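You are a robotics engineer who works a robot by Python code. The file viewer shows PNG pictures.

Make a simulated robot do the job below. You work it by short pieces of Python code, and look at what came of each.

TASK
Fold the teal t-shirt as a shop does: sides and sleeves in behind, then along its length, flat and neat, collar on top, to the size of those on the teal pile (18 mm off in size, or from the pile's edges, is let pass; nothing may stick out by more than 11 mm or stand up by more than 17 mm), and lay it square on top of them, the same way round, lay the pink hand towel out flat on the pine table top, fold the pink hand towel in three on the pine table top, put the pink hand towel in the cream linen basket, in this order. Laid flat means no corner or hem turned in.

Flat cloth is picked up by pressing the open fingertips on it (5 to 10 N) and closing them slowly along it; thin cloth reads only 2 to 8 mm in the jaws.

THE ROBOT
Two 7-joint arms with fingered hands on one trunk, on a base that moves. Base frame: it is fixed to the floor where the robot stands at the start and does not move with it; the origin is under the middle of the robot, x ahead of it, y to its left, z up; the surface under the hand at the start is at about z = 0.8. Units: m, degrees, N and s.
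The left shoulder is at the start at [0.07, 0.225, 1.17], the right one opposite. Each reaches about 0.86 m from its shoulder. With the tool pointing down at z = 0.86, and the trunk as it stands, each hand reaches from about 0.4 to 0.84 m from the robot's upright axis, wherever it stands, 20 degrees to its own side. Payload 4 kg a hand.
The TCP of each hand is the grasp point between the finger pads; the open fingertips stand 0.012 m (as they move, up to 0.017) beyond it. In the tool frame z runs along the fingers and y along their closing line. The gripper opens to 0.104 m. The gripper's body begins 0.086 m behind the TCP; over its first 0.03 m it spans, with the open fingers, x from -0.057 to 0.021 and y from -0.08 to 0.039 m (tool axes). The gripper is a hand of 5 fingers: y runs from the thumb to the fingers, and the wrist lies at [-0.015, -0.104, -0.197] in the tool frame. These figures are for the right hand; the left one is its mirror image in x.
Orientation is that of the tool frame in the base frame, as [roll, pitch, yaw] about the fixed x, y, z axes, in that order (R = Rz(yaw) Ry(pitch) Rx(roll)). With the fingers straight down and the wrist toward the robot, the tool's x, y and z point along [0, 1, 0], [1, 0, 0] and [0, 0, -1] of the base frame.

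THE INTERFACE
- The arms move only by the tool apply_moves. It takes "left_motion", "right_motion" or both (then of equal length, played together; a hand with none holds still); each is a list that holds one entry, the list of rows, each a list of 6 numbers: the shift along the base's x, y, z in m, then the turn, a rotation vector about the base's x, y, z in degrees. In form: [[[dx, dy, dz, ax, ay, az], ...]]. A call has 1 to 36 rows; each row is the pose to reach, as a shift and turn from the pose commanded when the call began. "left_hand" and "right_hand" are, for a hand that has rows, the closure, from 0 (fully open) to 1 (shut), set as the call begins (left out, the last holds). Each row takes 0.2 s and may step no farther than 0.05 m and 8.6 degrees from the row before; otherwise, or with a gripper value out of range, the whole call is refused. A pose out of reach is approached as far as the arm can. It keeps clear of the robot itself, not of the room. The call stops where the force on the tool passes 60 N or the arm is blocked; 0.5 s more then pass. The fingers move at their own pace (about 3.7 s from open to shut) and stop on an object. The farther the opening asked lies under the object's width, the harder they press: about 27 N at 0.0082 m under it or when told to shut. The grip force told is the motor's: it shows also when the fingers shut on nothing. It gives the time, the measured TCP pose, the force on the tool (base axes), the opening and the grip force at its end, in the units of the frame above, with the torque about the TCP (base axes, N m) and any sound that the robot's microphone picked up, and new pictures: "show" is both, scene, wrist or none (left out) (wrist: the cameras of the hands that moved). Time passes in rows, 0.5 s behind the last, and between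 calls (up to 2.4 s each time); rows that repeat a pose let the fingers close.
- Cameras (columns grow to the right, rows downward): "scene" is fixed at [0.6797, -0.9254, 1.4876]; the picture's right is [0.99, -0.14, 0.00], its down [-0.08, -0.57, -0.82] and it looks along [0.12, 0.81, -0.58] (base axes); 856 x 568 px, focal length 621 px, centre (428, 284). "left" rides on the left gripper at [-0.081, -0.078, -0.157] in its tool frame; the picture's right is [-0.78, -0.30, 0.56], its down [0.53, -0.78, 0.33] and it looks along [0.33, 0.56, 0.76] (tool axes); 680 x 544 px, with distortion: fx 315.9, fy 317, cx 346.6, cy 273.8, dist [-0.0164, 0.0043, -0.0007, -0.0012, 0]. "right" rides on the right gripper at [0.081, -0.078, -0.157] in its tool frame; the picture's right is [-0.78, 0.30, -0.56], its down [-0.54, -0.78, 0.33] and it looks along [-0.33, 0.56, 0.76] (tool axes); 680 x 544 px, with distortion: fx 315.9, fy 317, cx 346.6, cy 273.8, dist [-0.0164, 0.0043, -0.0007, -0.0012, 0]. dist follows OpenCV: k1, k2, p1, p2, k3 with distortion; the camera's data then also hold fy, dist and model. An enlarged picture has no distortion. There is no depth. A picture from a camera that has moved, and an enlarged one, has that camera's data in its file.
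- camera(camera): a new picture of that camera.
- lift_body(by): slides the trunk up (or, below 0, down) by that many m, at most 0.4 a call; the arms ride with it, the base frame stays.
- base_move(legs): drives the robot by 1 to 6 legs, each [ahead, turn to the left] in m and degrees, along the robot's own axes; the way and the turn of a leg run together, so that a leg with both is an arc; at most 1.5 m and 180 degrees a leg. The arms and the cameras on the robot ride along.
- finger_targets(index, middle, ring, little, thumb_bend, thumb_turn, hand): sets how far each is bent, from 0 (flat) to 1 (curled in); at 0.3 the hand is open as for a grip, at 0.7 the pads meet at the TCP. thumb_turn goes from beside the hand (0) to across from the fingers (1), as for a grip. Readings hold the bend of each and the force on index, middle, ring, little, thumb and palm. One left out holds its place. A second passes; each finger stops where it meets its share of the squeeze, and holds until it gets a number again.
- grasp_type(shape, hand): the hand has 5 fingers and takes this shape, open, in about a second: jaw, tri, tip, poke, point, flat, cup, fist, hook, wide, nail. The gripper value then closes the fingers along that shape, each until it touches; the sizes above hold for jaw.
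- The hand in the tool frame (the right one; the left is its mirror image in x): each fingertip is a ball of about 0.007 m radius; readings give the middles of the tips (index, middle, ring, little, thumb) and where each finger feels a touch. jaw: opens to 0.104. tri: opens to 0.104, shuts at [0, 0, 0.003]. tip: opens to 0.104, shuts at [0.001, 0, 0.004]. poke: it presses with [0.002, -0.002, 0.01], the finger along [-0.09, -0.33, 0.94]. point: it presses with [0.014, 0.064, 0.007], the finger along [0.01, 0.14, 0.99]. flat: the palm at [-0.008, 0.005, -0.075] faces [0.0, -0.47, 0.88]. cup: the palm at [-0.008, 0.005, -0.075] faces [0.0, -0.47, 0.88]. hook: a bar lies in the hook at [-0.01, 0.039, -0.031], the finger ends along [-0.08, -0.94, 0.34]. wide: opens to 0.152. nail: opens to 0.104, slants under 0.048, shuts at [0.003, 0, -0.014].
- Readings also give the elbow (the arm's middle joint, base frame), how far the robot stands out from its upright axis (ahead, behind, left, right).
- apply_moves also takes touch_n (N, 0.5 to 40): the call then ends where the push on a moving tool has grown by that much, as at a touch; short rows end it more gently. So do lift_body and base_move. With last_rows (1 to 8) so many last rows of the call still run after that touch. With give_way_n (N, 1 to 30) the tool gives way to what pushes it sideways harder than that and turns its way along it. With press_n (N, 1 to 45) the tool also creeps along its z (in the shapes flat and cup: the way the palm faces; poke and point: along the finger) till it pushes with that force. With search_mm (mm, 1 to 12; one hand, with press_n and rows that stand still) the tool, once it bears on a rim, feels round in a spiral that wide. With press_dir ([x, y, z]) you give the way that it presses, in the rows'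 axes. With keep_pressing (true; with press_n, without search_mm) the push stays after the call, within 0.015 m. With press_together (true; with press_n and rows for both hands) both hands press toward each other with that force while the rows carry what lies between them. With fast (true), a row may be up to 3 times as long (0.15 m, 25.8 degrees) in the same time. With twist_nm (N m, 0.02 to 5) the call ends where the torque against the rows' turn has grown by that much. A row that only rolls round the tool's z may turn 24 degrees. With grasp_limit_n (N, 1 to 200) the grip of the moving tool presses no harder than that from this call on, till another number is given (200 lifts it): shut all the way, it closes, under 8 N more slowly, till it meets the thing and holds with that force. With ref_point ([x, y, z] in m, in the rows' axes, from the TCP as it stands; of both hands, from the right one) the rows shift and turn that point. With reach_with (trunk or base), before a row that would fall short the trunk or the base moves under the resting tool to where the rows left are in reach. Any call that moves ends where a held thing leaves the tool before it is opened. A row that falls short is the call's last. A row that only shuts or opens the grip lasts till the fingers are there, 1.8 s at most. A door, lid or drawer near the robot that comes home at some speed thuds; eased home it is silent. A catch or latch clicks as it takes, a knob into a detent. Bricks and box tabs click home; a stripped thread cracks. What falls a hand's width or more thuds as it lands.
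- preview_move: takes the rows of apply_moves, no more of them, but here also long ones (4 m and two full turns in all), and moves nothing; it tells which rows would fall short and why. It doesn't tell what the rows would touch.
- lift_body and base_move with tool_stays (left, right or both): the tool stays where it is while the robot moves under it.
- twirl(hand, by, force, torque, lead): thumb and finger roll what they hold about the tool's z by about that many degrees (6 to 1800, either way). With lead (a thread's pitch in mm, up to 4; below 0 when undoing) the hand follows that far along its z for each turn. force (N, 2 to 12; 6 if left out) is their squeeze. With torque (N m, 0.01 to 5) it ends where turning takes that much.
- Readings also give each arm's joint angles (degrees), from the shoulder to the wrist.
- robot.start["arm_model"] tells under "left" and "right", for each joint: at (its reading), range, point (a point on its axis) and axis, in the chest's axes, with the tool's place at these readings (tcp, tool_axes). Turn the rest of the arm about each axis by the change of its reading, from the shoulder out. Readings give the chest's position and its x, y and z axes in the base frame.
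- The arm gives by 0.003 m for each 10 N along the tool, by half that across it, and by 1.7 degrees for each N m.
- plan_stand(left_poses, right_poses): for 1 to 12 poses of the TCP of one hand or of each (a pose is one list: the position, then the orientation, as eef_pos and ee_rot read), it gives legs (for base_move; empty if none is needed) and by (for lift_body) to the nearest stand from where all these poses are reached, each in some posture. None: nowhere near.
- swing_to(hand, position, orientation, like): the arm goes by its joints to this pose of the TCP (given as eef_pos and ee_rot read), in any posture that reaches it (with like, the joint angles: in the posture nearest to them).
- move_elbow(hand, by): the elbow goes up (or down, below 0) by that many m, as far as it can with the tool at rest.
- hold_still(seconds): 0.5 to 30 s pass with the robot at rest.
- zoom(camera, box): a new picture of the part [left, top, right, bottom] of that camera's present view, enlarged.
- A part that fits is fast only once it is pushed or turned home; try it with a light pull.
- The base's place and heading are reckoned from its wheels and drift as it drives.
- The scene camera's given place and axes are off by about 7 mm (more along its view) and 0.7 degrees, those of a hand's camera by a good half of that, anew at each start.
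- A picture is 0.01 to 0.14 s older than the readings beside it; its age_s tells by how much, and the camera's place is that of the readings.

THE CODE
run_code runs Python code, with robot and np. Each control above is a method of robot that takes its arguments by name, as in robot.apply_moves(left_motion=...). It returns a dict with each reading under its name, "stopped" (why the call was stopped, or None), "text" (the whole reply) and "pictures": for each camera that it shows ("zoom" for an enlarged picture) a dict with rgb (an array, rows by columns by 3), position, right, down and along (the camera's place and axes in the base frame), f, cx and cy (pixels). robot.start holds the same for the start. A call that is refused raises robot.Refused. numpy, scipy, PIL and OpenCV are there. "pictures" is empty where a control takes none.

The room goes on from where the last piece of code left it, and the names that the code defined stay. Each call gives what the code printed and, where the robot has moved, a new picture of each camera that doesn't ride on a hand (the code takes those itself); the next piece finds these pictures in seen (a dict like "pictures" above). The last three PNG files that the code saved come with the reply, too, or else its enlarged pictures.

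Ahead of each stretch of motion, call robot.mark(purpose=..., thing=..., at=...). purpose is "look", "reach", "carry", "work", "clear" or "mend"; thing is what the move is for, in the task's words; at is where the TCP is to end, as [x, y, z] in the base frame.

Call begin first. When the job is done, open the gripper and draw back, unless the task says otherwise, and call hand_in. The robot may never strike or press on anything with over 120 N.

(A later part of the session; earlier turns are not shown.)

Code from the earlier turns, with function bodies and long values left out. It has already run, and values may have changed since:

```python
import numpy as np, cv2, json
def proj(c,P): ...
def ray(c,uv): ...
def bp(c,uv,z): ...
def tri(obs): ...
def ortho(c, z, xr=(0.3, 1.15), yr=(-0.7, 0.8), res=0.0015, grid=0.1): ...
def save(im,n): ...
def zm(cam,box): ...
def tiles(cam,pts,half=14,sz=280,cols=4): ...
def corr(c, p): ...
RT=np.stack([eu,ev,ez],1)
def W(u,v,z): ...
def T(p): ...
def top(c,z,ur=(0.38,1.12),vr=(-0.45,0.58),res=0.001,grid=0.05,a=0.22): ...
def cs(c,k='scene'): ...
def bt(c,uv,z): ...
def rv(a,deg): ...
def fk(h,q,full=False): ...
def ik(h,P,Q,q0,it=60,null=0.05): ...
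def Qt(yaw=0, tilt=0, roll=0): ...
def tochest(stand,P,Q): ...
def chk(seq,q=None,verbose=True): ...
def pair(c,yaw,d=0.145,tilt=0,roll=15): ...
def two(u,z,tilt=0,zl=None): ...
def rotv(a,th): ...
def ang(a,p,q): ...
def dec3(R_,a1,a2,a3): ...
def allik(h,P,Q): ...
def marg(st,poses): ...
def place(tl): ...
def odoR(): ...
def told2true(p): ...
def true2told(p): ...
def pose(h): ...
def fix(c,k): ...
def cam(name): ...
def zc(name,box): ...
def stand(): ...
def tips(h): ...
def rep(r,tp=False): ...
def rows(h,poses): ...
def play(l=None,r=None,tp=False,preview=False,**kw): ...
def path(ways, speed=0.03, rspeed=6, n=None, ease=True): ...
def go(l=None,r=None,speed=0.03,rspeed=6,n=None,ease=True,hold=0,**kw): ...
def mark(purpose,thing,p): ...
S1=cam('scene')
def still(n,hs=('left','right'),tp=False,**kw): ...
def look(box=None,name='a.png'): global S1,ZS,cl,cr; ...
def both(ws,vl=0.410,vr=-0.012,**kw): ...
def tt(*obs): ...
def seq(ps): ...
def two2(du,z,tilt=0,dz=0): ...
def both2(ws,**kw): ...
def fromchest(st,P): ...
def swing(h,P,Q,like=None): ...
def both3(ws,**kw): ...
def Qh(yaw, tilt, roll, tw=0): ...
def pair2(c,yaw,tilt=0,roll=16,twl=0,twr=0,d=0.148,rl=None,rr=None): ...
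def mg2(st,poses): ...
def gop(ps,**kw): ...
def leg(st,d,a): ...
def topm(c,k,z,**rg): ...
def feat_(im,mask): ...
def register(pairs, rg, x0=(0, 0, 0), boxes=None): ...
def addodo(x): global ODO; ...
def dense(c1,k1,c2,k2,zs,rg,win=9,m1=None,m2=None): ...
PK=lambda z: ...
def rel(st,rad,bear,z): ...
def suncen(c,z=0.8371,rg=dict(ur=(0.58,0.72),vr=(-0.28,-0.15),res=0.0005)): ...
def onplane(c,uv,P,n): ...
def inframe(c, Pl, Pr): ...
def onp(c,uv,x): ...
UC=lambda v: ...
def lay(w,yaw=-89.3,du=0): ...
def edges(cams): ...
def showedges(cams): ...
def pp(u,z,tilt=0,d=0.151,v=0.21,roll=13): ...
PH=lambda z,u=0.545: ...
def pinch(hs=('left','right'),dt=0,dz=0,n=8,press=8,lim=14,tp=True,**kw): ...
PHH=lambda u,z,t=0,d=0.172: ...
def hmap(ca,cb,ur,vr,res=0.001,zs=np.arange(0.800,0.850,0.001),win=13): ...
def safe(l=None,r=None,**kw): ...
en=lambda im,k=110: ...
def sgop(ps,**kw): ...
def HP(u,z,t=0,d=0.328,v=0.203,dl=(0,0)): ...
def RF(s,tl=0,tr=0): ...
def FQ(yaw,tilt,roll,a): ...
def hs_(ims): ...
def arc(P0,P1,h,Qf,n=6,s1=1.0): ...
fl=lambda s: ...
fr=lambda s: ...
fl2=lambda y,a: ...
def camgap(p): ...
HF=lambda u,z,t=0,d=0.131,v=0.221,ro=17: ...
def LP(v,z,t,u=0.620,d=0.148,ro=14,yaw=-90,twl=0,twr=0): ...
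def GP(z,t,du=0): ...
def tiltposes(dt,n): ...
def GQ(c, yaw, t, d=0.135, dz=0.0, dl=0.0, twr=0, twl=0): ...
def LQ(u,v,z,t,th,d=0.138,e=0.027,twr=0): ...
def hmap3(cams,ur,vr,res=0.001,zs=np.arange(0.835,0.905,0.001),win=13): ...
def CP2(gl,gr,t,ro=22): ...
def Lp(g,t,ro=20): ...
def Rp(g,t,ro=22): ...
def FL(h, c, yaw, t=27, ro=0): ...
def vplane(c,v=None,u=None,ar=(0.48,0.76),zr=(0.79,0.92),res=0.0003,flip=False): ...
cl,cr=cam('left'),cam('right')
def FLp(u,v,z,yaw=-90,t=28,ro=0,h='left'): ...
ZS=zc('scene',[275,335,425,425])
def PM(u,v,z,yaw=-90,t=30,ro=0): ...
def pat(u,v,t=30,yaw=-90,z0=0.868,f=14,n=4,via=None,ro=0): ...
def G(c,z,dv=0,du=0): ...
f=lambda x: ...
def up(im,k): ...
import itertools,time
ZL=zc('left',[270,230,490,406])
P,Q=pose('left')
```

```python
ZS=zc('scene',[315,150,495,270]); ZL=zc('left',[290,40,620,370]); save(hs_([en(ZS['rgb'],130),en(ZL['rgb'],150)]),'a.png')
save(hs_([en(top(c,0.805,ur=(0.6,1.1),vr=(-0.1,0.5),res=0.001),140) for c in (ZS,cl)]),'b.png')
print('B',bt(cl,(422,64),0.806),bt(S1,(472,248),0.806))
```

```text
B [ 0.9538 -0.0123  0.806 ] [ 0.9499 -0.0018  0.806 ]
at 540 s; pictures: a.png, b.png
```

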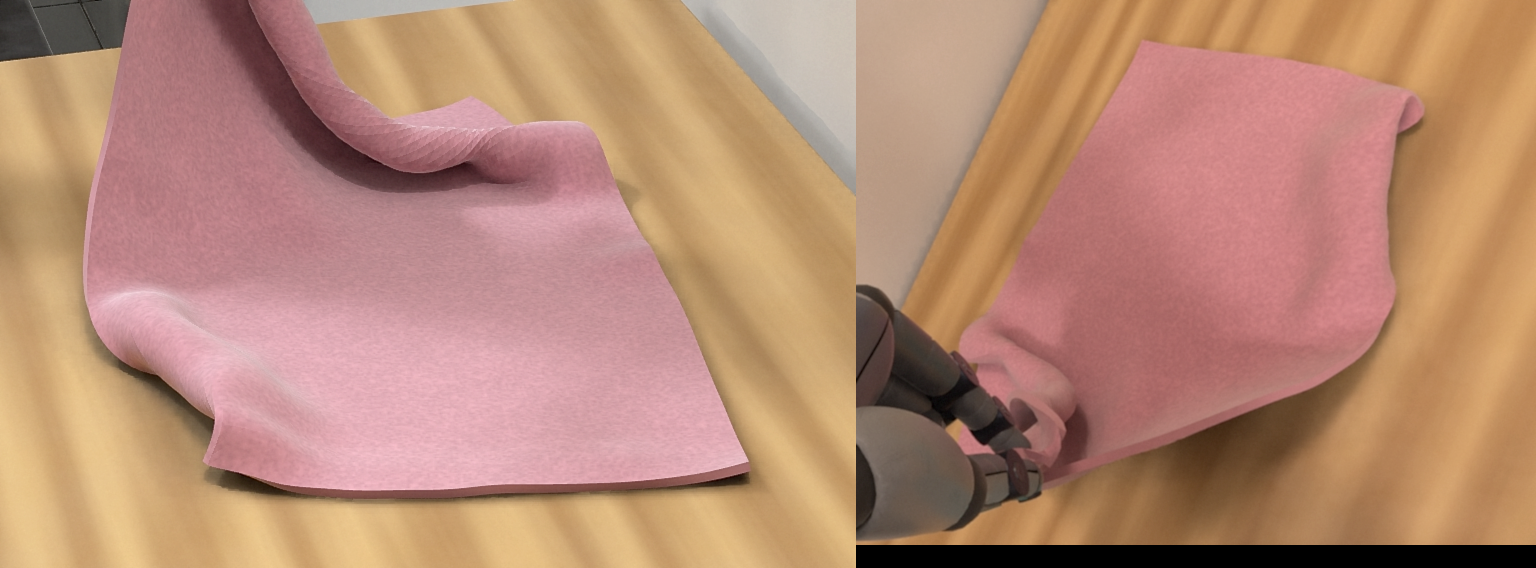

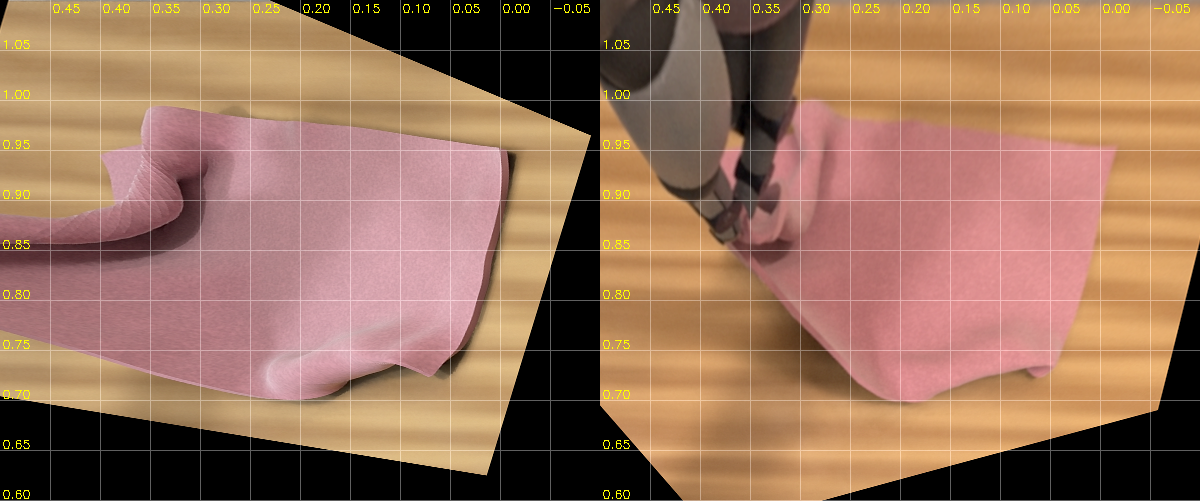

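```python
def m1(h,st,P,Q):
    a=allik(h,*tochest(st,np.array(P,float),Q)); return -99 if a is None else int(round(a[0].max()))
Lg,Wd=0.44,0.29
def planV(st,v0,un,yl,yr,a=30):
    uf=un+Wd-0.015; un_=un+0.015; o={}
    key=[(v0+0.015,0.815,0),(v0+0.13,0.95,-a/2),(v0+2*Lg/3-0.02,0.825,-a),(v0+Lg-0.015,0.815,0),(v0+Lg-0.13,0.95,a/2),(v0+Lg/3+0.02,0.83,a)]
    return [[m1(h,st,(u,v,z),FQ(y,0,ro,aa)) for v,z,aa in key] for h,u,y,ro in (('left',uf,yl,0),('right',un_,yr,0))]
res_=[]
for ub,vb,hd,z in itertools.product((0.1,0.15,0.21),(0.3,0.38,0.46),(-30,-40,-50,-60),(1.15,1.25)):
    for yl,yr in ((-90,-90),(-75,-60)):
        m=planV((ub,vb,hd,z),-0.03,0.52,yl,yr); res_.append((min(min(m[0]),min(m[1])),(ub,vb,hd,z),yl,yr,m))
for yy in (-90,-75):
    for r_ in sorted([x for x in res_ if x[2]==yy],key=lambda x:-x[0])[:4]: print(r_)
print('U')
for ub,z in itertools.product((0.03,0.1,0.21),(1.12,1.2,1.3)):
    st=(ub,0.2,0,z)
    print(st,[m1('left',st,(u,0.33,zz),Qt(0,t,0)) for u,zz,t in ((0.5,0.815,30),(0.5,0.815,0),(0.62,0.95,-15),(0.77,0.825,-30),(0.92,0.815,0),(0.8,0.95,15),(0.66,0.83,30))])
```

```text
(-9, (0.21, 0.38, -30, 1.15), -90, -90, [[7, 57, 55, 46, 48, 32], [22, 10, -6, -9, 10, 24]])
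(-11, (0.21, 0.46, -50, 1.15), -90, -90, [[25, 56, 46, 36, 44, 43], [30, 15, -3, -11, 12, 34]])
(-11, (0.21, 0.46, -60, 1.25), -90, -90, [[28, 52, 54, 41, 39, 47], [21, 7, -5, -11, 3, 21]])
(-12, (0.21, 0.38, -40, 1.25), -90, -90, [[17, 58, 59, 50, 45, 40], [26, 9, -5, -12, 7, 32]])
(0, (0.21, 0.46, -40, 1.15), -75, -60, [[4, 60, 47, 36, 47, 34], [37, 23, 9, 0, 24, 32]])
(-1, (0.21, 0.46, -50, 1.25), -75, -60, [[15, 55, 55, 41, 40, 40], [44, 22, 11, -1, 19, 43]])
(-1, (0.21, 0.46, -60, 1.25), -75, -60, [[37, 46, 50, 38, 33, 52], [31, 17, -1, -1, 12, 30]])
(-2, (0.21, 0.38, -40, 1.25), -75, -60, [[29, 52, 56, 44, 39, 48], [35, 17, -1, -2, 15, 37]])
U
(0.03, 0.2, 0, 1.12) [11, 18, 42, -99, -99, 47, 38]
(0.03, 0.2, 0, 1.2) [23, 25, 43, -99, -99, 46, 47]
(0.03, 0.2, 0, 1.3) [41, 39, 48, -99, -99, 41, 52]
(0.1, 0.2, 0, 1.12) [2, 5, 36, 23, -99, 52, 24]
(0.1, 0.2, 0, 1.2) [15, 13, 36, 11, -99, 55, 34]
(0.1, 0.2, 0, 1.3) [34, 28, 41, -99, -99, 52, 51]
(0.21, 0.2, 0, 1.12) [-99, -99, 14, 42, 48, 29, 6]
(0.21, 0.2, 0, 1.2) [8, -99, 13, 46, 44, 31, 18]
(0.21, 0.2, 0, 1.3) [29, 17, 18, 46, 26, 39, 36]
at 540 s; pictures: none, as the robot has not moved
```

```python
Lw=(np.array([0.68,0.39,0.94]),Qt(0,0,15)); Rw=(np.array([0.66,0.04,1.0]),Qt(15,0,0))
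s0=stand(); print(s0,mg2(s0,{'left':Lw,'right':Rw}))
s1=leg(s0,0,32); s2=leg(s1,0.13,39)
for s in (s1,leg(s1,0.065,19.5),s2): print(np.round(s,3),mg2(s,{'left':Lw,'right':Rw}))
for hd in (25,35,45):
    for z in (1.2,1.3):
        st=(0.21,0.2,hd,z)
        print(hd,z,m1('left',st,*Lw),[m1('right',st,(u,v,0.815),Qt(40,t,0)) for u,v in ((0.93,0.39),(0.89,0.43)) for t in (0,8)])
```

```text
(0.08814495624783826, 0.16647003840051477, -36.16952654386157, 1.2024) [21, 14]
[ 0.088  0.166 -4.17   1.202] [37, 40]
[ 0.153  0.173 15.33   1.202] [40, 9]
[ 0.211  0.2   34.83   1.202] [41, -99]
25 1.2 35 [34, 43, 39, 43]
25 1.3 42 [5, 20, 17, 27]
35 1.2 40 [50, 56, 54, 59]
35 1.3 39 [32, 39, 38, 44]
45 1.2 27 [61, 62, 63, 58]
45 1.3 26 [46, 51, 51, 56]
at 540 s; pictures: none, as the robot has not moved
```

```python
Rw=(np.array([0.60,-0.13,0.97]),Qt(8,3,0))
print([mg2(s,{'left':Lw,'right':Rw}) for s in (s0,s1)])
mark('carry','pink hand towel',Lw[0])
safe(l=[Lw],r=[Rw],speed=0.025,rspeed=6,right_hand=0.62)
look([300,110,520,290]); save(en(ZS['rgb'],130),'b.png')
```

```text
[[21, 41], [37, 26]]
t 542.4 stopped None stand [  0.088   0.166 -36.17    1.202]
  l [0.6793 0.3906 0.9406] y [1. 0. 0.] z [ 0.   -0.26 -0.97] F [2.7, -0.9, 2.0] w 0.0 g 18.3 ff [0.0, 0.0, 0.1, 0.0, 0.0, 0.1] q [-34  42  54 123  54 -77  31]
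  r [ 0.5996 -0.1292  0.9704] y [0.99 0.14 0.05] z [ 0.05  0.   -1.  ] F [-0.2, 0.6, -1.7] w 0.0417 g 0.0 ff [0.0, 0.0, 0.0, 0.0, 0.0, 0.0] q [ 102   15 -114   88   76  -36   41]
  > left joints allow a turn about the tool's z of: [200.0, -130.0]
  > right joints allow a turn about the tool's z of: [120.0, -90.0]
at 543 s; pictures: scene, a.png, b.png
```

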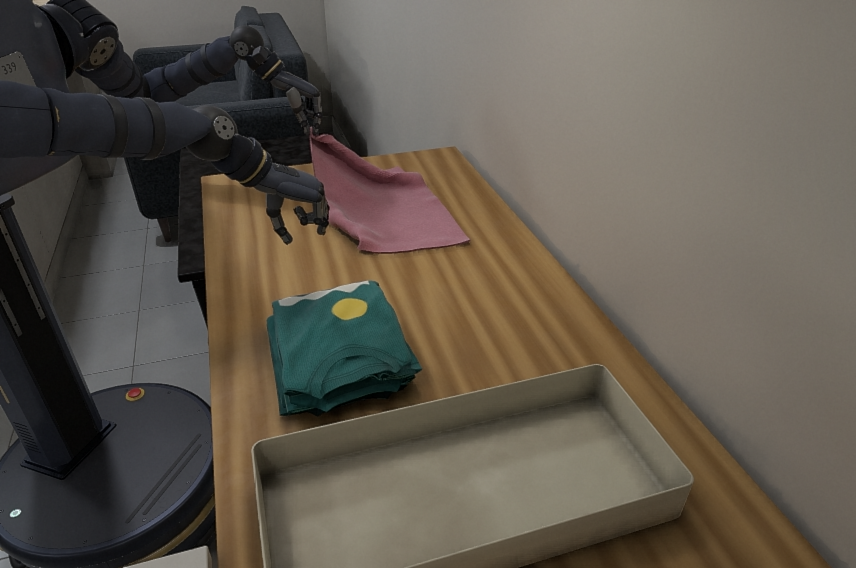

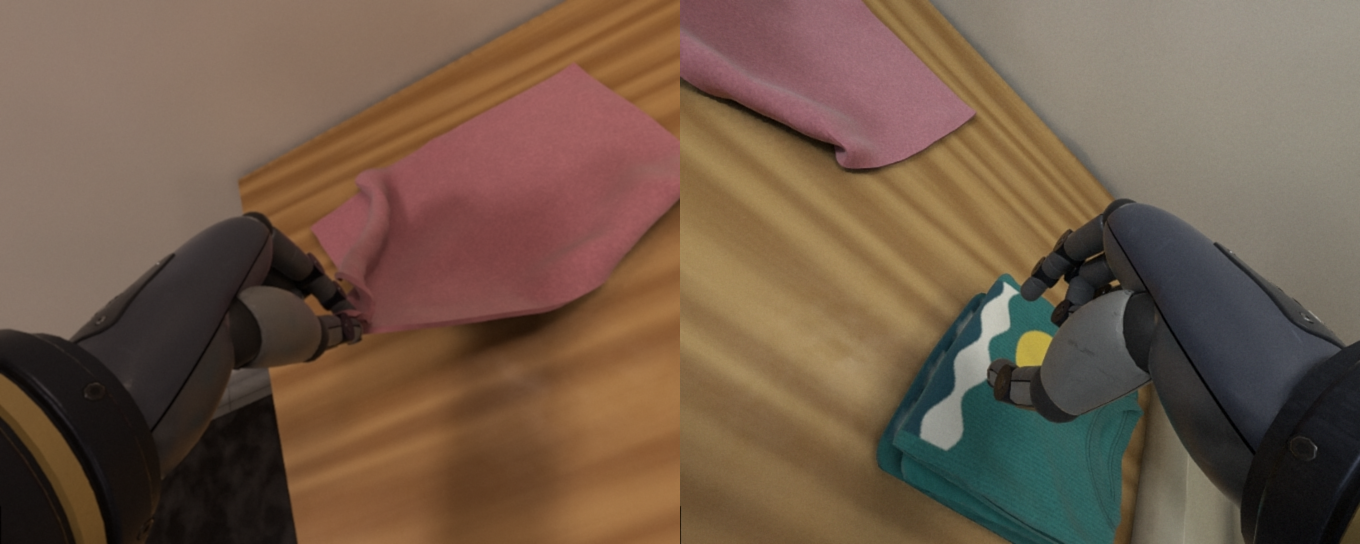

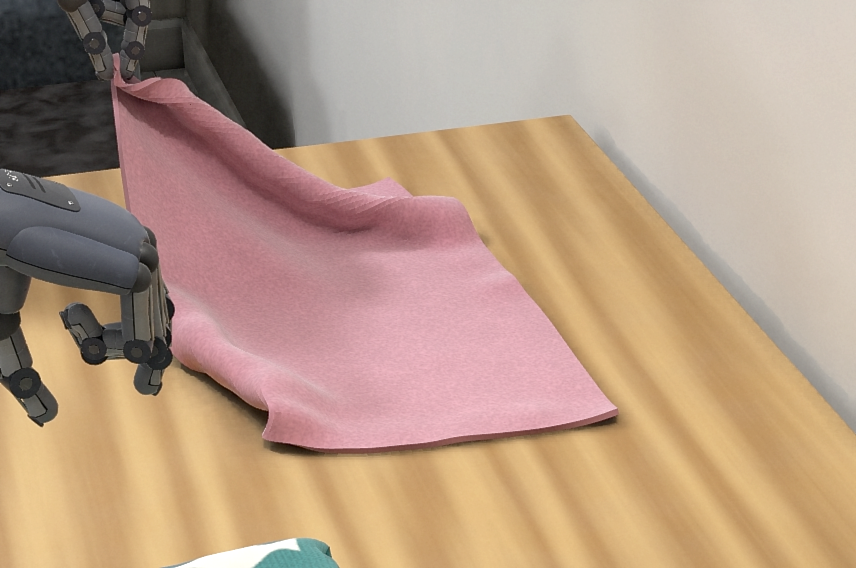

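```python
print('C',bt(cl,(312,230),0.806),bt(ZS,(391,178),0.806))
mark('reach','pink hand towel: the second corner',(0.88,0.42,0.815))
rep(robot.base_move(legs=[[0,35]],tool_stays='both'))
s=stand(); print(leg(s,0.125,30))
```

```text
C [0.9009 0.4274 0.806 ] [0.9119 0.4326 0.806 ]
t 548.4 stopped None stand [ 0.09   0.165 -0.57   1.203]
  l [0.6779 0.3948 0.9401] y [1.   0.01 0.  ] z [ 0.   -0.26 -0.97] F [0.3, 0.7, -0.8] w 0.0 g 18.3 ff [0.1, 0.0, 0.0, 0.1, 0.0, 0.1] q [ 34  40 -25 105  44 -78  37]
  r [ 0.6017 -0.1252  0.971 ] y [0.99 0.15 0.05] z [ 0.05  0.01 -1.  ] F [0.4, -1.2, -0.3] w 0.0417 g 0.1 ff [0.1, 0.0, 0.0, 0.0, 0.0, 0.0] q [ 114   70 -126  121   56  -47   57]
(0.20975079288359708, 0.1960395299451722, 29.430473456138422, 1.203)
at 548 s; pictures: scene
```

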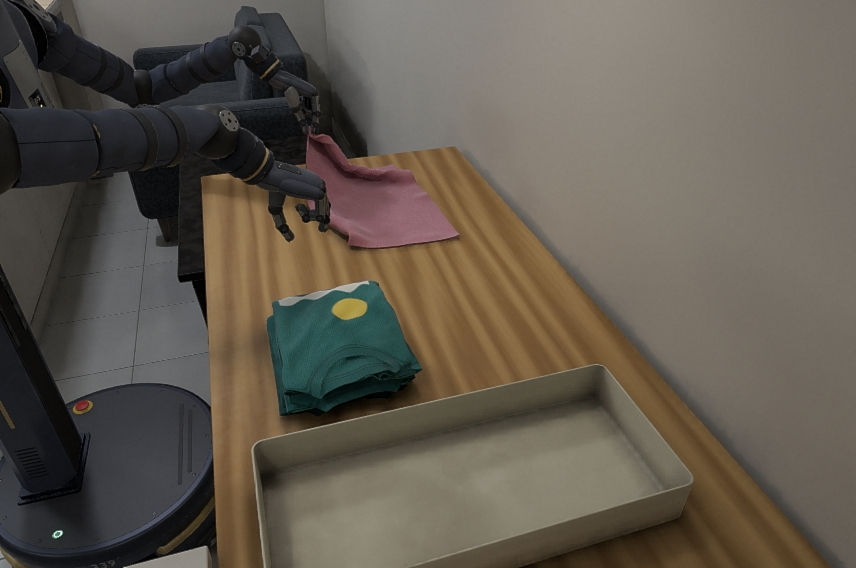

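```python
rep(robot.base_move(legs=[[0.125,30]],tool_stays='left'))
look([290,110,480,270]); save(en(ZS['rgb'],130),'b.png')
```

```text
t 553.5 stopped None stand [ 0.205  0.202 29.03   1.203]
  l [0.6765 0.3932 0.9395] y [ 1.    0.01 -0.  ] z [ 0.   -0.26 -0.97] F [0.5, 1.8, 1.9] w 0.0 g 18.0 ff [0.0, 0.0, 0.1, 0.0, 0.0, 0.1] q [ 43  12 -47 105  37 -83  36]
  r [0.7975 0.1987 0.9704] y [0.78 0.62 0.05] z [ 0.04  0.03 -1.  ] F [0.3, 0.0, -0.9] w 0.0417 g 0.2 ff [0.1, 0.0, 0.1, 0.1, 0.0, 0.1] q [ 113   70 -125  121   56  -47   56]
at 554 s; pictures: scene, a.png, b.png
```

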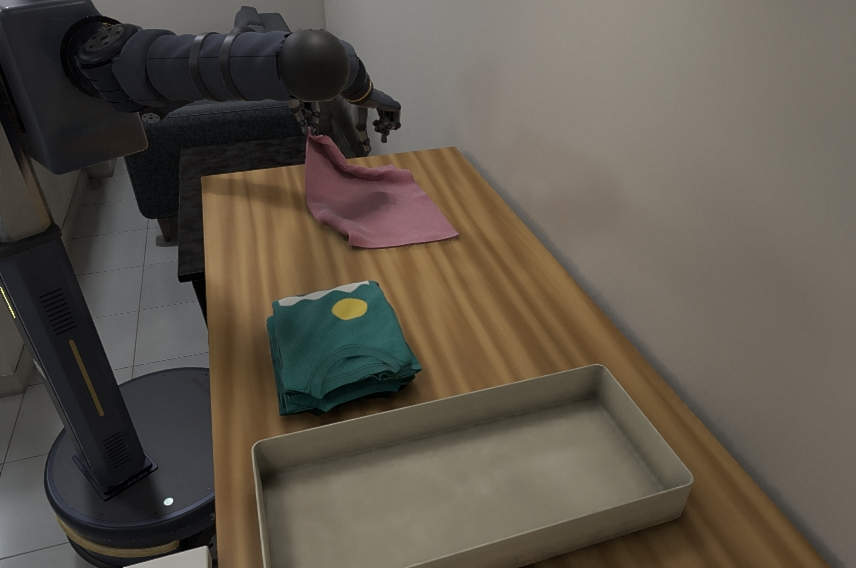

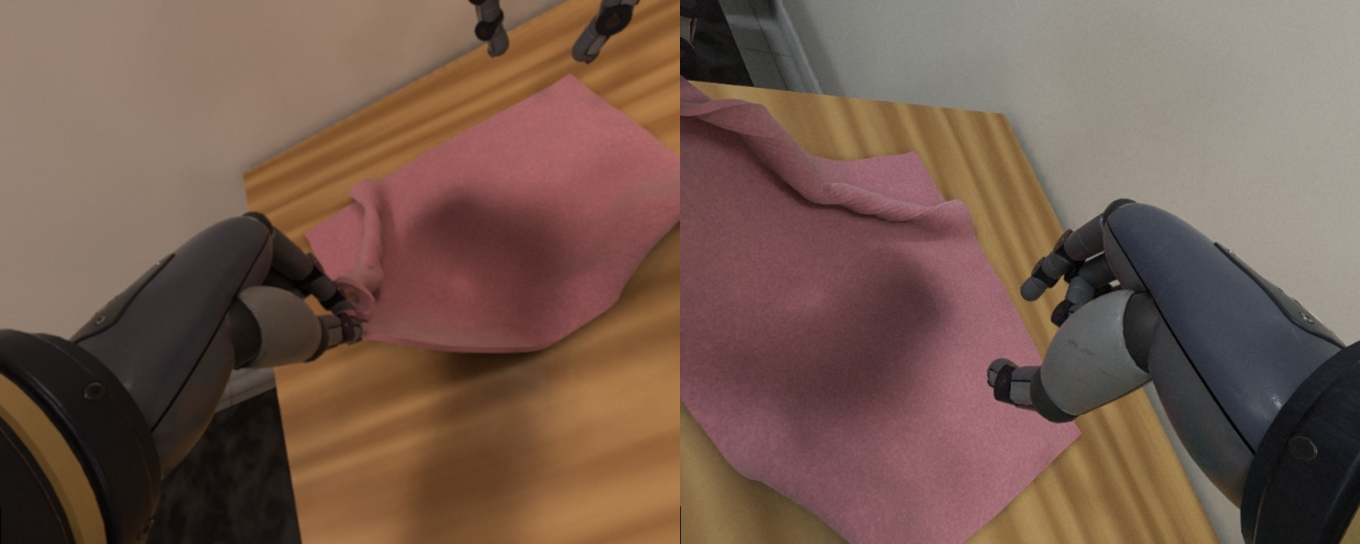

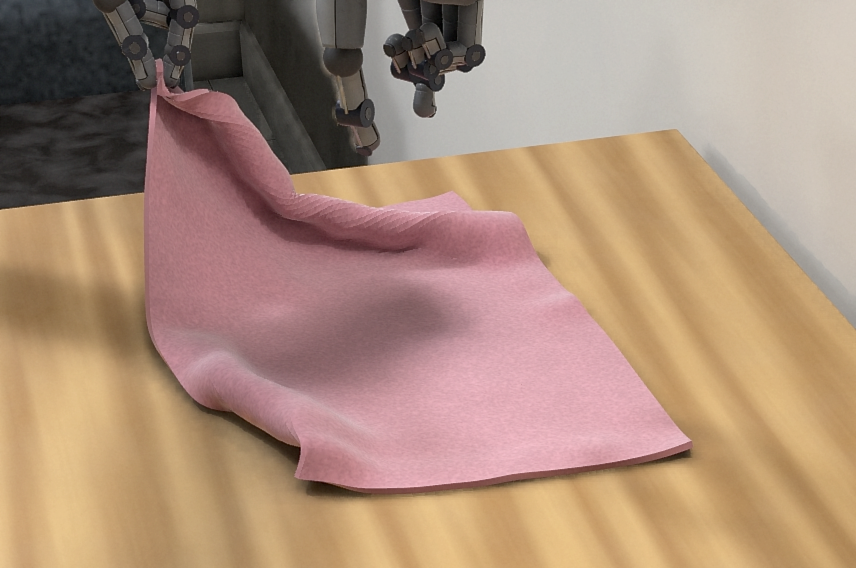

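```python
ZR=zc('right',[150,90,350,250]); ZL=zc('left',[230,150,410,294]); save(hs_([en(ZR['rgb'],140),en(ZL['rgb'],150)]),'a.png')
print('table corner',bt(cr,(323,114),0.801),bt(cl,(245,174),0.801),bt(ZS,(677,129),0.801))
print('B',bt(cr,(401,433),0.806),bt(cl,(571,74),0.806),bt(ZS,(691,442),0.806))
print('C',bt(cr,(236,152),0.806),bt(cl,(305,234),0.806),bt(ZS,(452,191),0.806))
print('right tips',[np.round(proj(ZS,RT@t),0).tolist() for t in tips('right')[[0,4]]],[np.round(proj(ZS,RT@t),0).tolist() for t in tips('left')[[0,4]]])
save(en(top(cr,0.805,ur=(0.7,1.0),vr=(0.25,0.53),res=0.0005,grid=0.02),140),'b.png')
```

```text
table corner [1.0914 0.5209 0.801 ] [1.0934 0.518  0.801 ] [1.1035 0.5272 0.801 ]
B [0.9362 0.0424 0.806 ] [0.9373 0.0439 0.806 ] [0.9433 0.0579 0.806 ]
C [0.8945 0.4431 0.806 ] [0.895  0.4424 0.806 ] [0.8999 0.4532 0.806 ]
right tips [[417.0, 114.0], [360.0, 148.0]] [[164.0, 84.0], [143.0, 83.0]]
at 554 s; pictures: a.png, b.png
```

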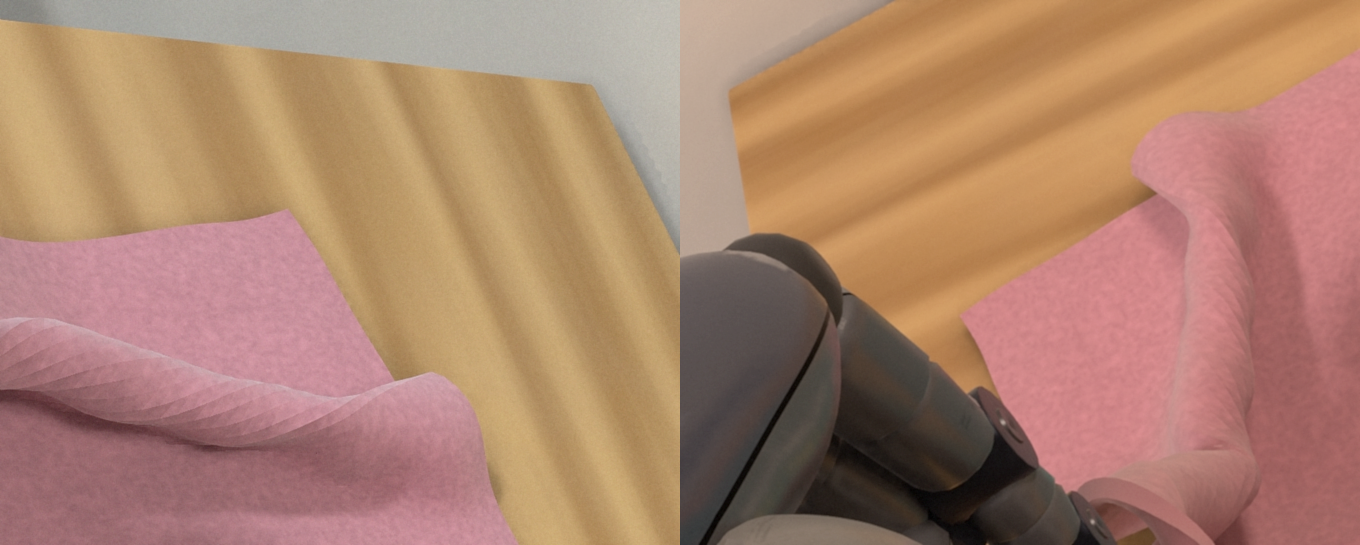

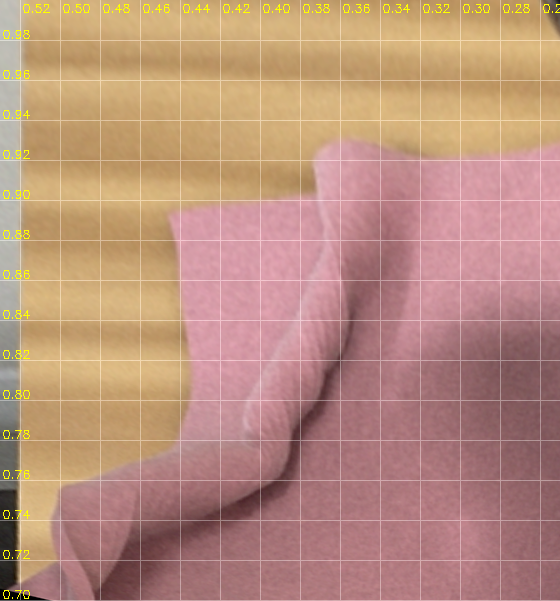

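```python
addodo([0.006,0.011,0]); st=stand(); print(st, pose('left')[0], tips('left'))
gc=np.array([0.879,0.440,0.8145])
for yaw,t,ro in ((70,-5,-18),(65,-5,-12),(55,-5,-18),(50,-5,-15),(45,-5,-20),(60,-5,-8)):
    Q=Qt(yaw,t,ro); camp=gc+Q@[0.081,-0.078,-0.157]
    print(yaw,ro,m1('right',st,gc,Q),np.round(camp,3),round(camgap({'left':pose('left'),'right':(gc,Q)}),3),np.round(np.linalg.norm(camp-(pose('left')[0]+pose('left')[1]@[0,0.045,-0.045])),3))
```

```text
ODO [0.00463691 0.01395261 0.21047346]
(0.21130809221262656, 0.2130623068151091, 29.03047345613842, 1.203) [0.68254217 0.40415176 0.9395    ] [[0.69596529 0.40180667 0.9354887 ]
 [0.68025825 0.42653161 0.99376662]
 [0.67793147 0.44531878 0.99642151]
 [0.67607732 0.4579734  0.99739756]
 [0.68253969 0.40401779 0.93705213]]
70 -18 3 [0.831 0.391 0.995] 0.255 0.107
65 -12 24 [0.81  0.403 0.991] 0.241 0.084
55 -18 28 [0.82  0.405 0.995] 0.248 0.094
50 -15 35 [0.81  0.416 0.993] 0.242 0.083
45 -20 35 [0.819 0.412 0.996] 0.248 0.093
60 -8 33 [0.797 0.414 0.987] 0.234 0.07
at 554 s; pictures: none, as the robot has not moved
```

```python
gc=np.array([0.877,0.4445,0.8145]); Qc=Qt(54,-4,-18)
mark('reach','pink hand towel: the second corner',gc)
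safe(r=[(np.array([0.865,0.36,0.925]),Qt(50,0,-14)),(gc+[0,-0.004,0.035],Qc),(gc+[0,0,0.003],Qc)],speed=0.03,right_hand=0.645,tp=True)
look([330,130,440,210]); ZR=zc('right',[210,230,430,406]); save(hs_([en(ZS['rgb'],130),en(ZR['rgb'],150)]),'b.png')
```

```text
t 556.7 stopped None stand [ 0.211  0.213 29.03   1.202]
  l [0.6823 0.4042 0.9397] y [ 1.    0.01 -0.  ] z [ 0.   -0.26 -0.97] F [1.4, 2.2, 2.2] w 0.0 g 17.7 ff [0.1, 0.0, 0.0, 0.0, 0.0, 0.0] q [ 43  12 -47 105  37 -83  36]
    tips [[0.6958, 0.4018, 0.9357], [0.6801, 0.4266, 0.994], [0.6777, 0.4454, 0.9966], [0.6759, 0.458, 0.9976], [0.6823, 0.4041, 0.9373]]
  r [0.8766 0.4441 0.8175] y [ 0.59  0.8  -0.07] z [-0.29  0.12 -0.95] F [0.0, -1.3, 0.2] w 0.0381 g 0.1 ff [0.0, 0.0, 0.0, 0.0, 0.0, 0.1] q [  76   22 -102   46  116  -37   -8]
    tips [[0.8911, 0.4658, 0.8115], [0.8939, 0.4308, 0.8598], [0.9082, 0.4174, 0.8638], [0.9175, 0.4088, 0.8654], [0.8596, 0.4238, 0.8167]]
  > right joints allow a turn about the tool's z of: [80.0, -20.0]
at 557 s; pictures: scene, a.png, b.png
```

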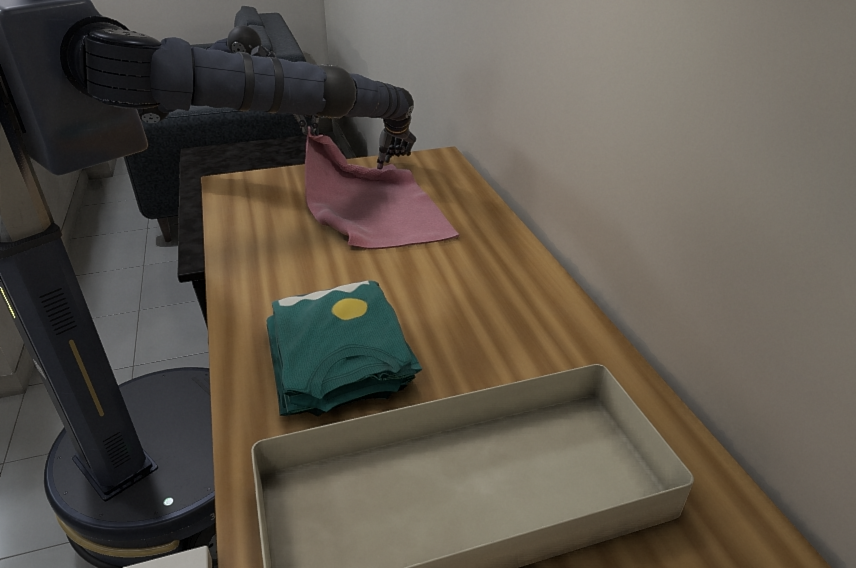

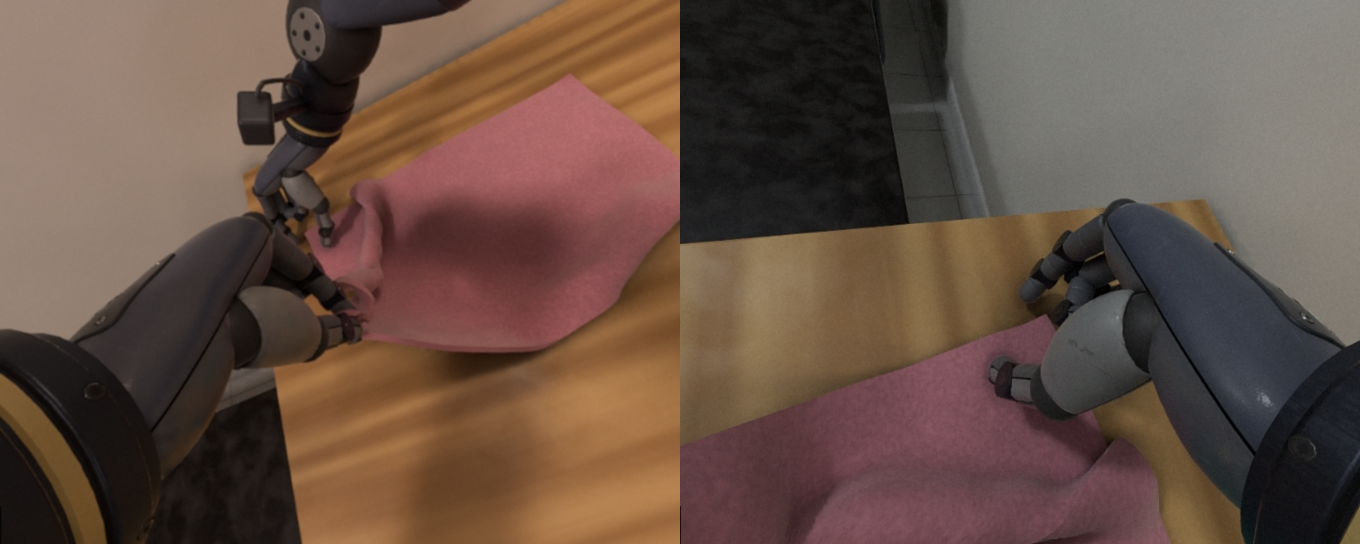

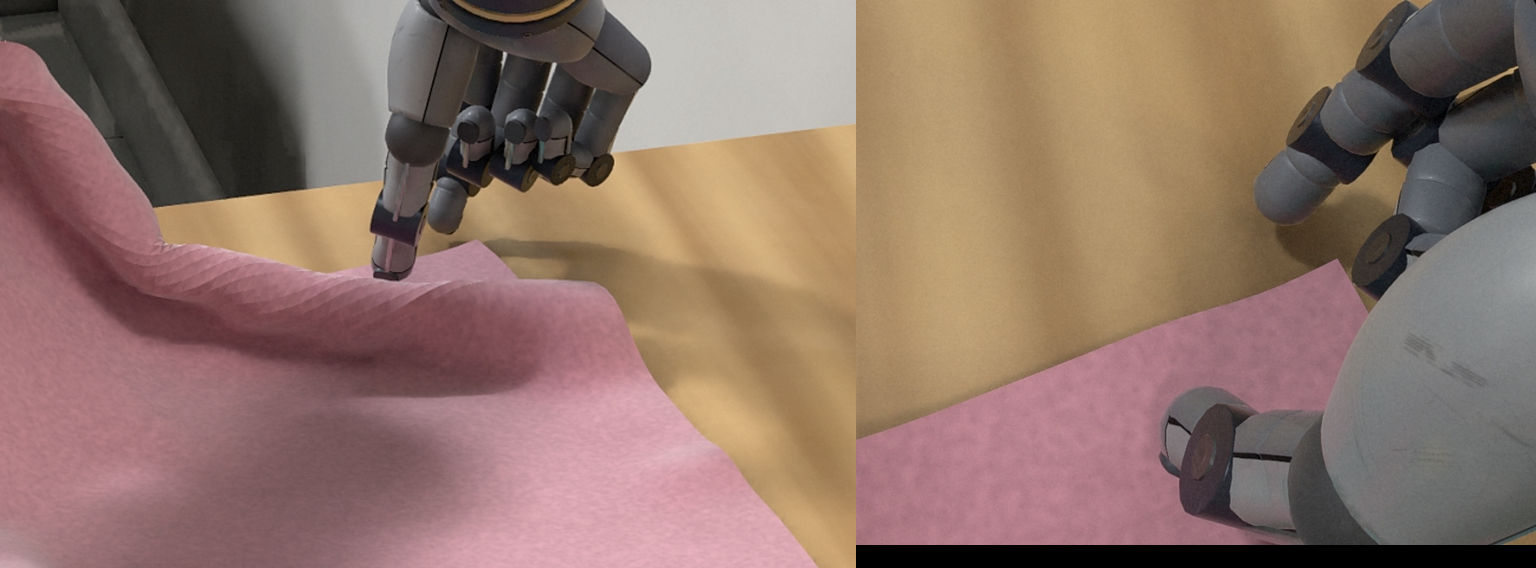

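```python
P,Q=pose('right')
play(r=[(P-[0,0,0.003],Qt(54,-2,-18))]*3,press_n=7,press_dir=[0,0,-1],tp=True)
still(3,hs=('right',),right_hand=1,grasp_limit_n=18,press_n=7,press_dir=[0,0,-1],tp=True)
look([330,130,440,210]); ZR=zc('right',[210,230,430,406]); save(hs_([en(ZS['rgb'],130),en(ZR['rgb'],150)]),'b.png')
```

```text
t 557.8 stopped None stand [ 0.211  0.213 29.03   1.202]
  l [0.6817 0.4038 0.94  ] y [1.   0.01 0.  ] z [ 0.   -0.26 -0.97] F [1.8, 1.8, 1.4] w 0.0 g 17.3 ff [0.0, 0.1, 0.0, 0.1, 0.0, 0.0] q [ 43  12 -47 105  37 -83  36]
    tips [[0.6951, 0.4014, 0.936], [0.6793, 0.4262, 0.9943], [0.6769, 0.445, 0.9969], [0.6751, 0.4576, 0.9979], [0.6817, 0.4037, 0.9376]]
  r [0.8774 0.4445 0.8126] y [ 0.59  0.81 -0.03] z [-0.27  0.16 -0.95] F [0.0, -0.5, 7.5] w 0.0392 g 0.0 ff [2.7, 0.1, 0.0, 0.0, 0.0, 0.0] q [  74   23 -100   47  116  -34  -10]
    tips [[0.8911, 0.4653, 0.8082], [0.8938, 0.4295, 0.8547], [0.9079, 0.4159, 0.8584], [0.9172, 0.4073, 0.8599], [0.8603, 0.4248, 0.8107]]
  > right joints allow a turn about the tool's z of: [90.0, -20.0]
t 560.3 stopped None stand [ 0.211  0.213 29.03   1.202]
  l [0.6813 0.4036 0.9404] y [1.   0.01 0.  ] z [ 0.   -0.26 -0.97] F [2.0, 1.7, 1.5] w 0.0 g 18.6 ff [0.1, 0.0, 0.1, 0.0, 0.1, 0.0] q [ 43  12 -47 105  37 -83  36]
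    tips [[0.6948, 0.4013, 0.9364], [0.679, 0.426, 0.9947], [0.6766, 0.4448, 0.9973], [0.6748, 0.4575, 0.9983], [0.6813, 0.4035, 0.938]]
  r [0.8765 0.4447 0.8121] y [ 0.59  0.81 -0.03] z [-0.27  0.16 -0.95] F [-2.0, -1.4, 7.4] w 0.0 g 18.0 ff [0.1, 0.0, 0.1, 0.0, 0.1, 0.0] q [  74   22 -100   46  116  -34  -10]
    tips [[0.8721, 0.4439, 0.8121], [0.896, 0.4275, 0.8634], [0.9091, 0.4153, 0.8641], [0.9185, 0.407, 0.8652], [0.8679, 0.4367, 0.811]]
  > right joints allow a turn about the tool's z of: [90.0, -20.0]
at 560 s; pictures: scene, a.png, b.png
```

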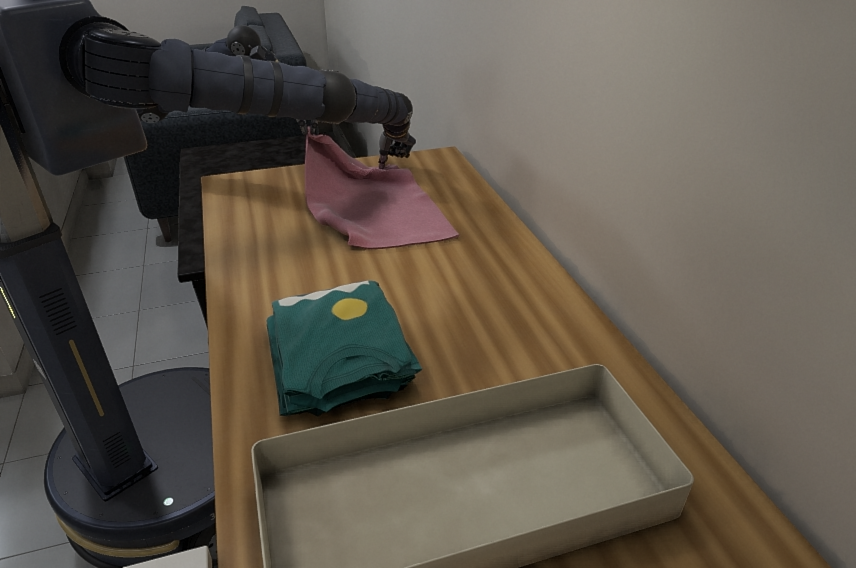

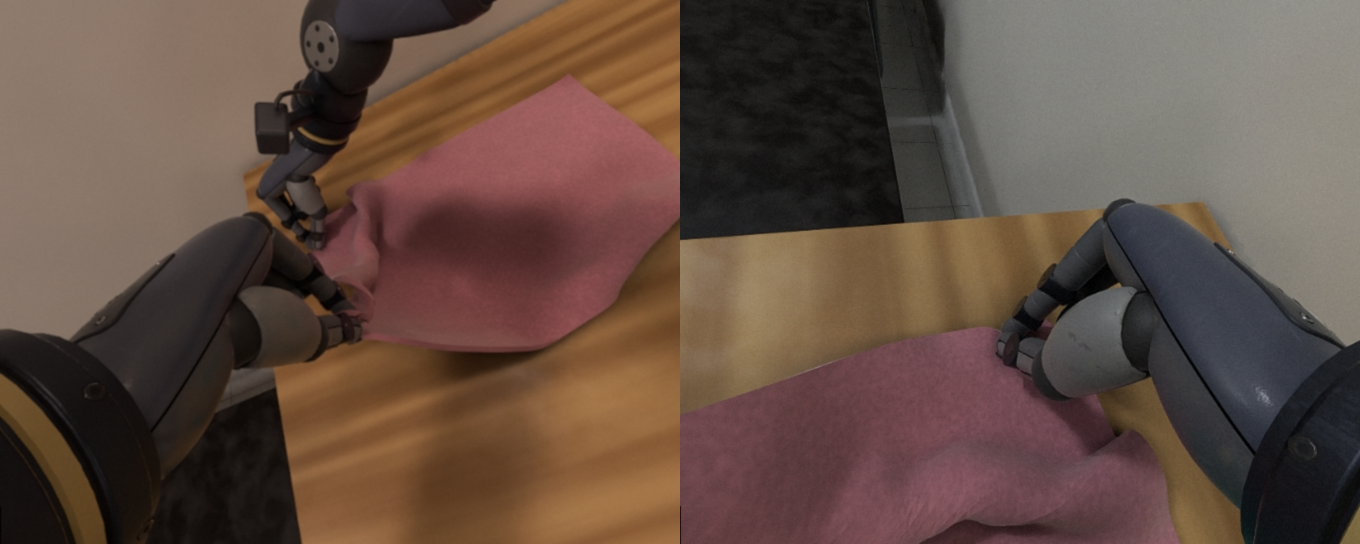

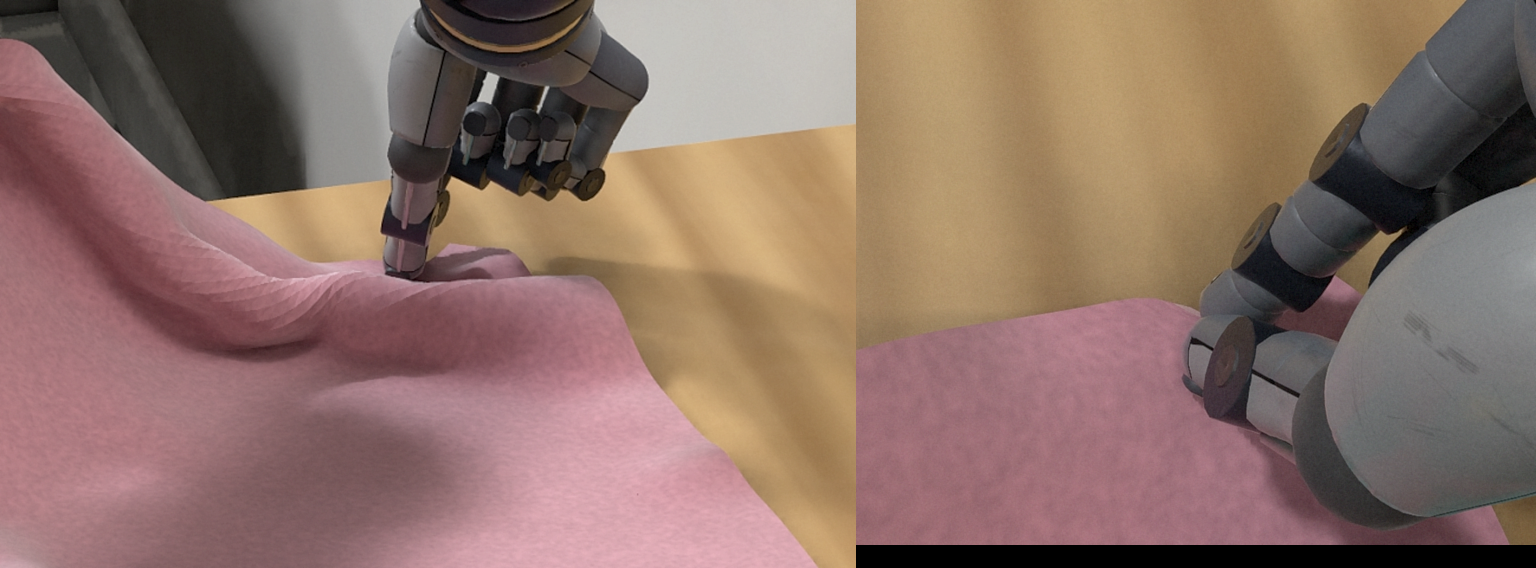

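```python
P,Q=pose('right')
safe(r=[(P+[0,0,0.02],Q)],n=3,tp=True)
look([330,130,440,210]); ZR=zc('right',[210,230,430,406]); save(hs_([en(ZS['rgb'],130),en(ZR['rgb'],150)]),'b.png')
```

```text
t 561.3 stopped stopped in row 3 (right hand): the held thing left the tool; the commanded pose is now the measured one stand [ 0.211  0.213 29.03   1.202]
  l [0.6824 0.4044 0.9399] y [ 1.    0.01 -0.  ] z [ 0.   -0.26 -0.97] F [1.8, 1.9, 1.8] w 0.0 g 18.1 ff [0.1, 0.0, 0.0, 0.1, 0.0, 0.0] q [ 43  12 -47 105  37 -83  36]
    tips [[0.6958, 0.402, 0.9359], [0.6801, 0.4268, 0.9942], [0.6778, 0.4455, 0.9968], [0.6759, 0.4582, 0.9978], [0.6824, 0.4042, 0.9375]]
  r [0.8765 0.4446 0.8266] y [ 0.59  0.81 -0.03] z [-0.27  0.16 -0.95] F [-0.5, -0.3, -2.2] w 0.0 g 17.8 ff [0.0, 0.0, 0.1, 0.0, 0.0, 0.0] q [  76   24 -101   50  115  -34   -7]
    tips [[0.872, 0.4438, 0.8266], [0.8972, 0.4296, 0.8806], [0.9114, 0.4173, 0.8814], [0.9201, 0.4082, 0.8823], [0.8695, 0.4361, 0.8253]]
  > right joints allow a turn about the tool's z of: [90.0, -30.0]
  > stopped in row 3 (right hand): the held thing left the tool; the commanded pose is now the measured one
at 561 s; pictures: scene, a.png, b.png
```

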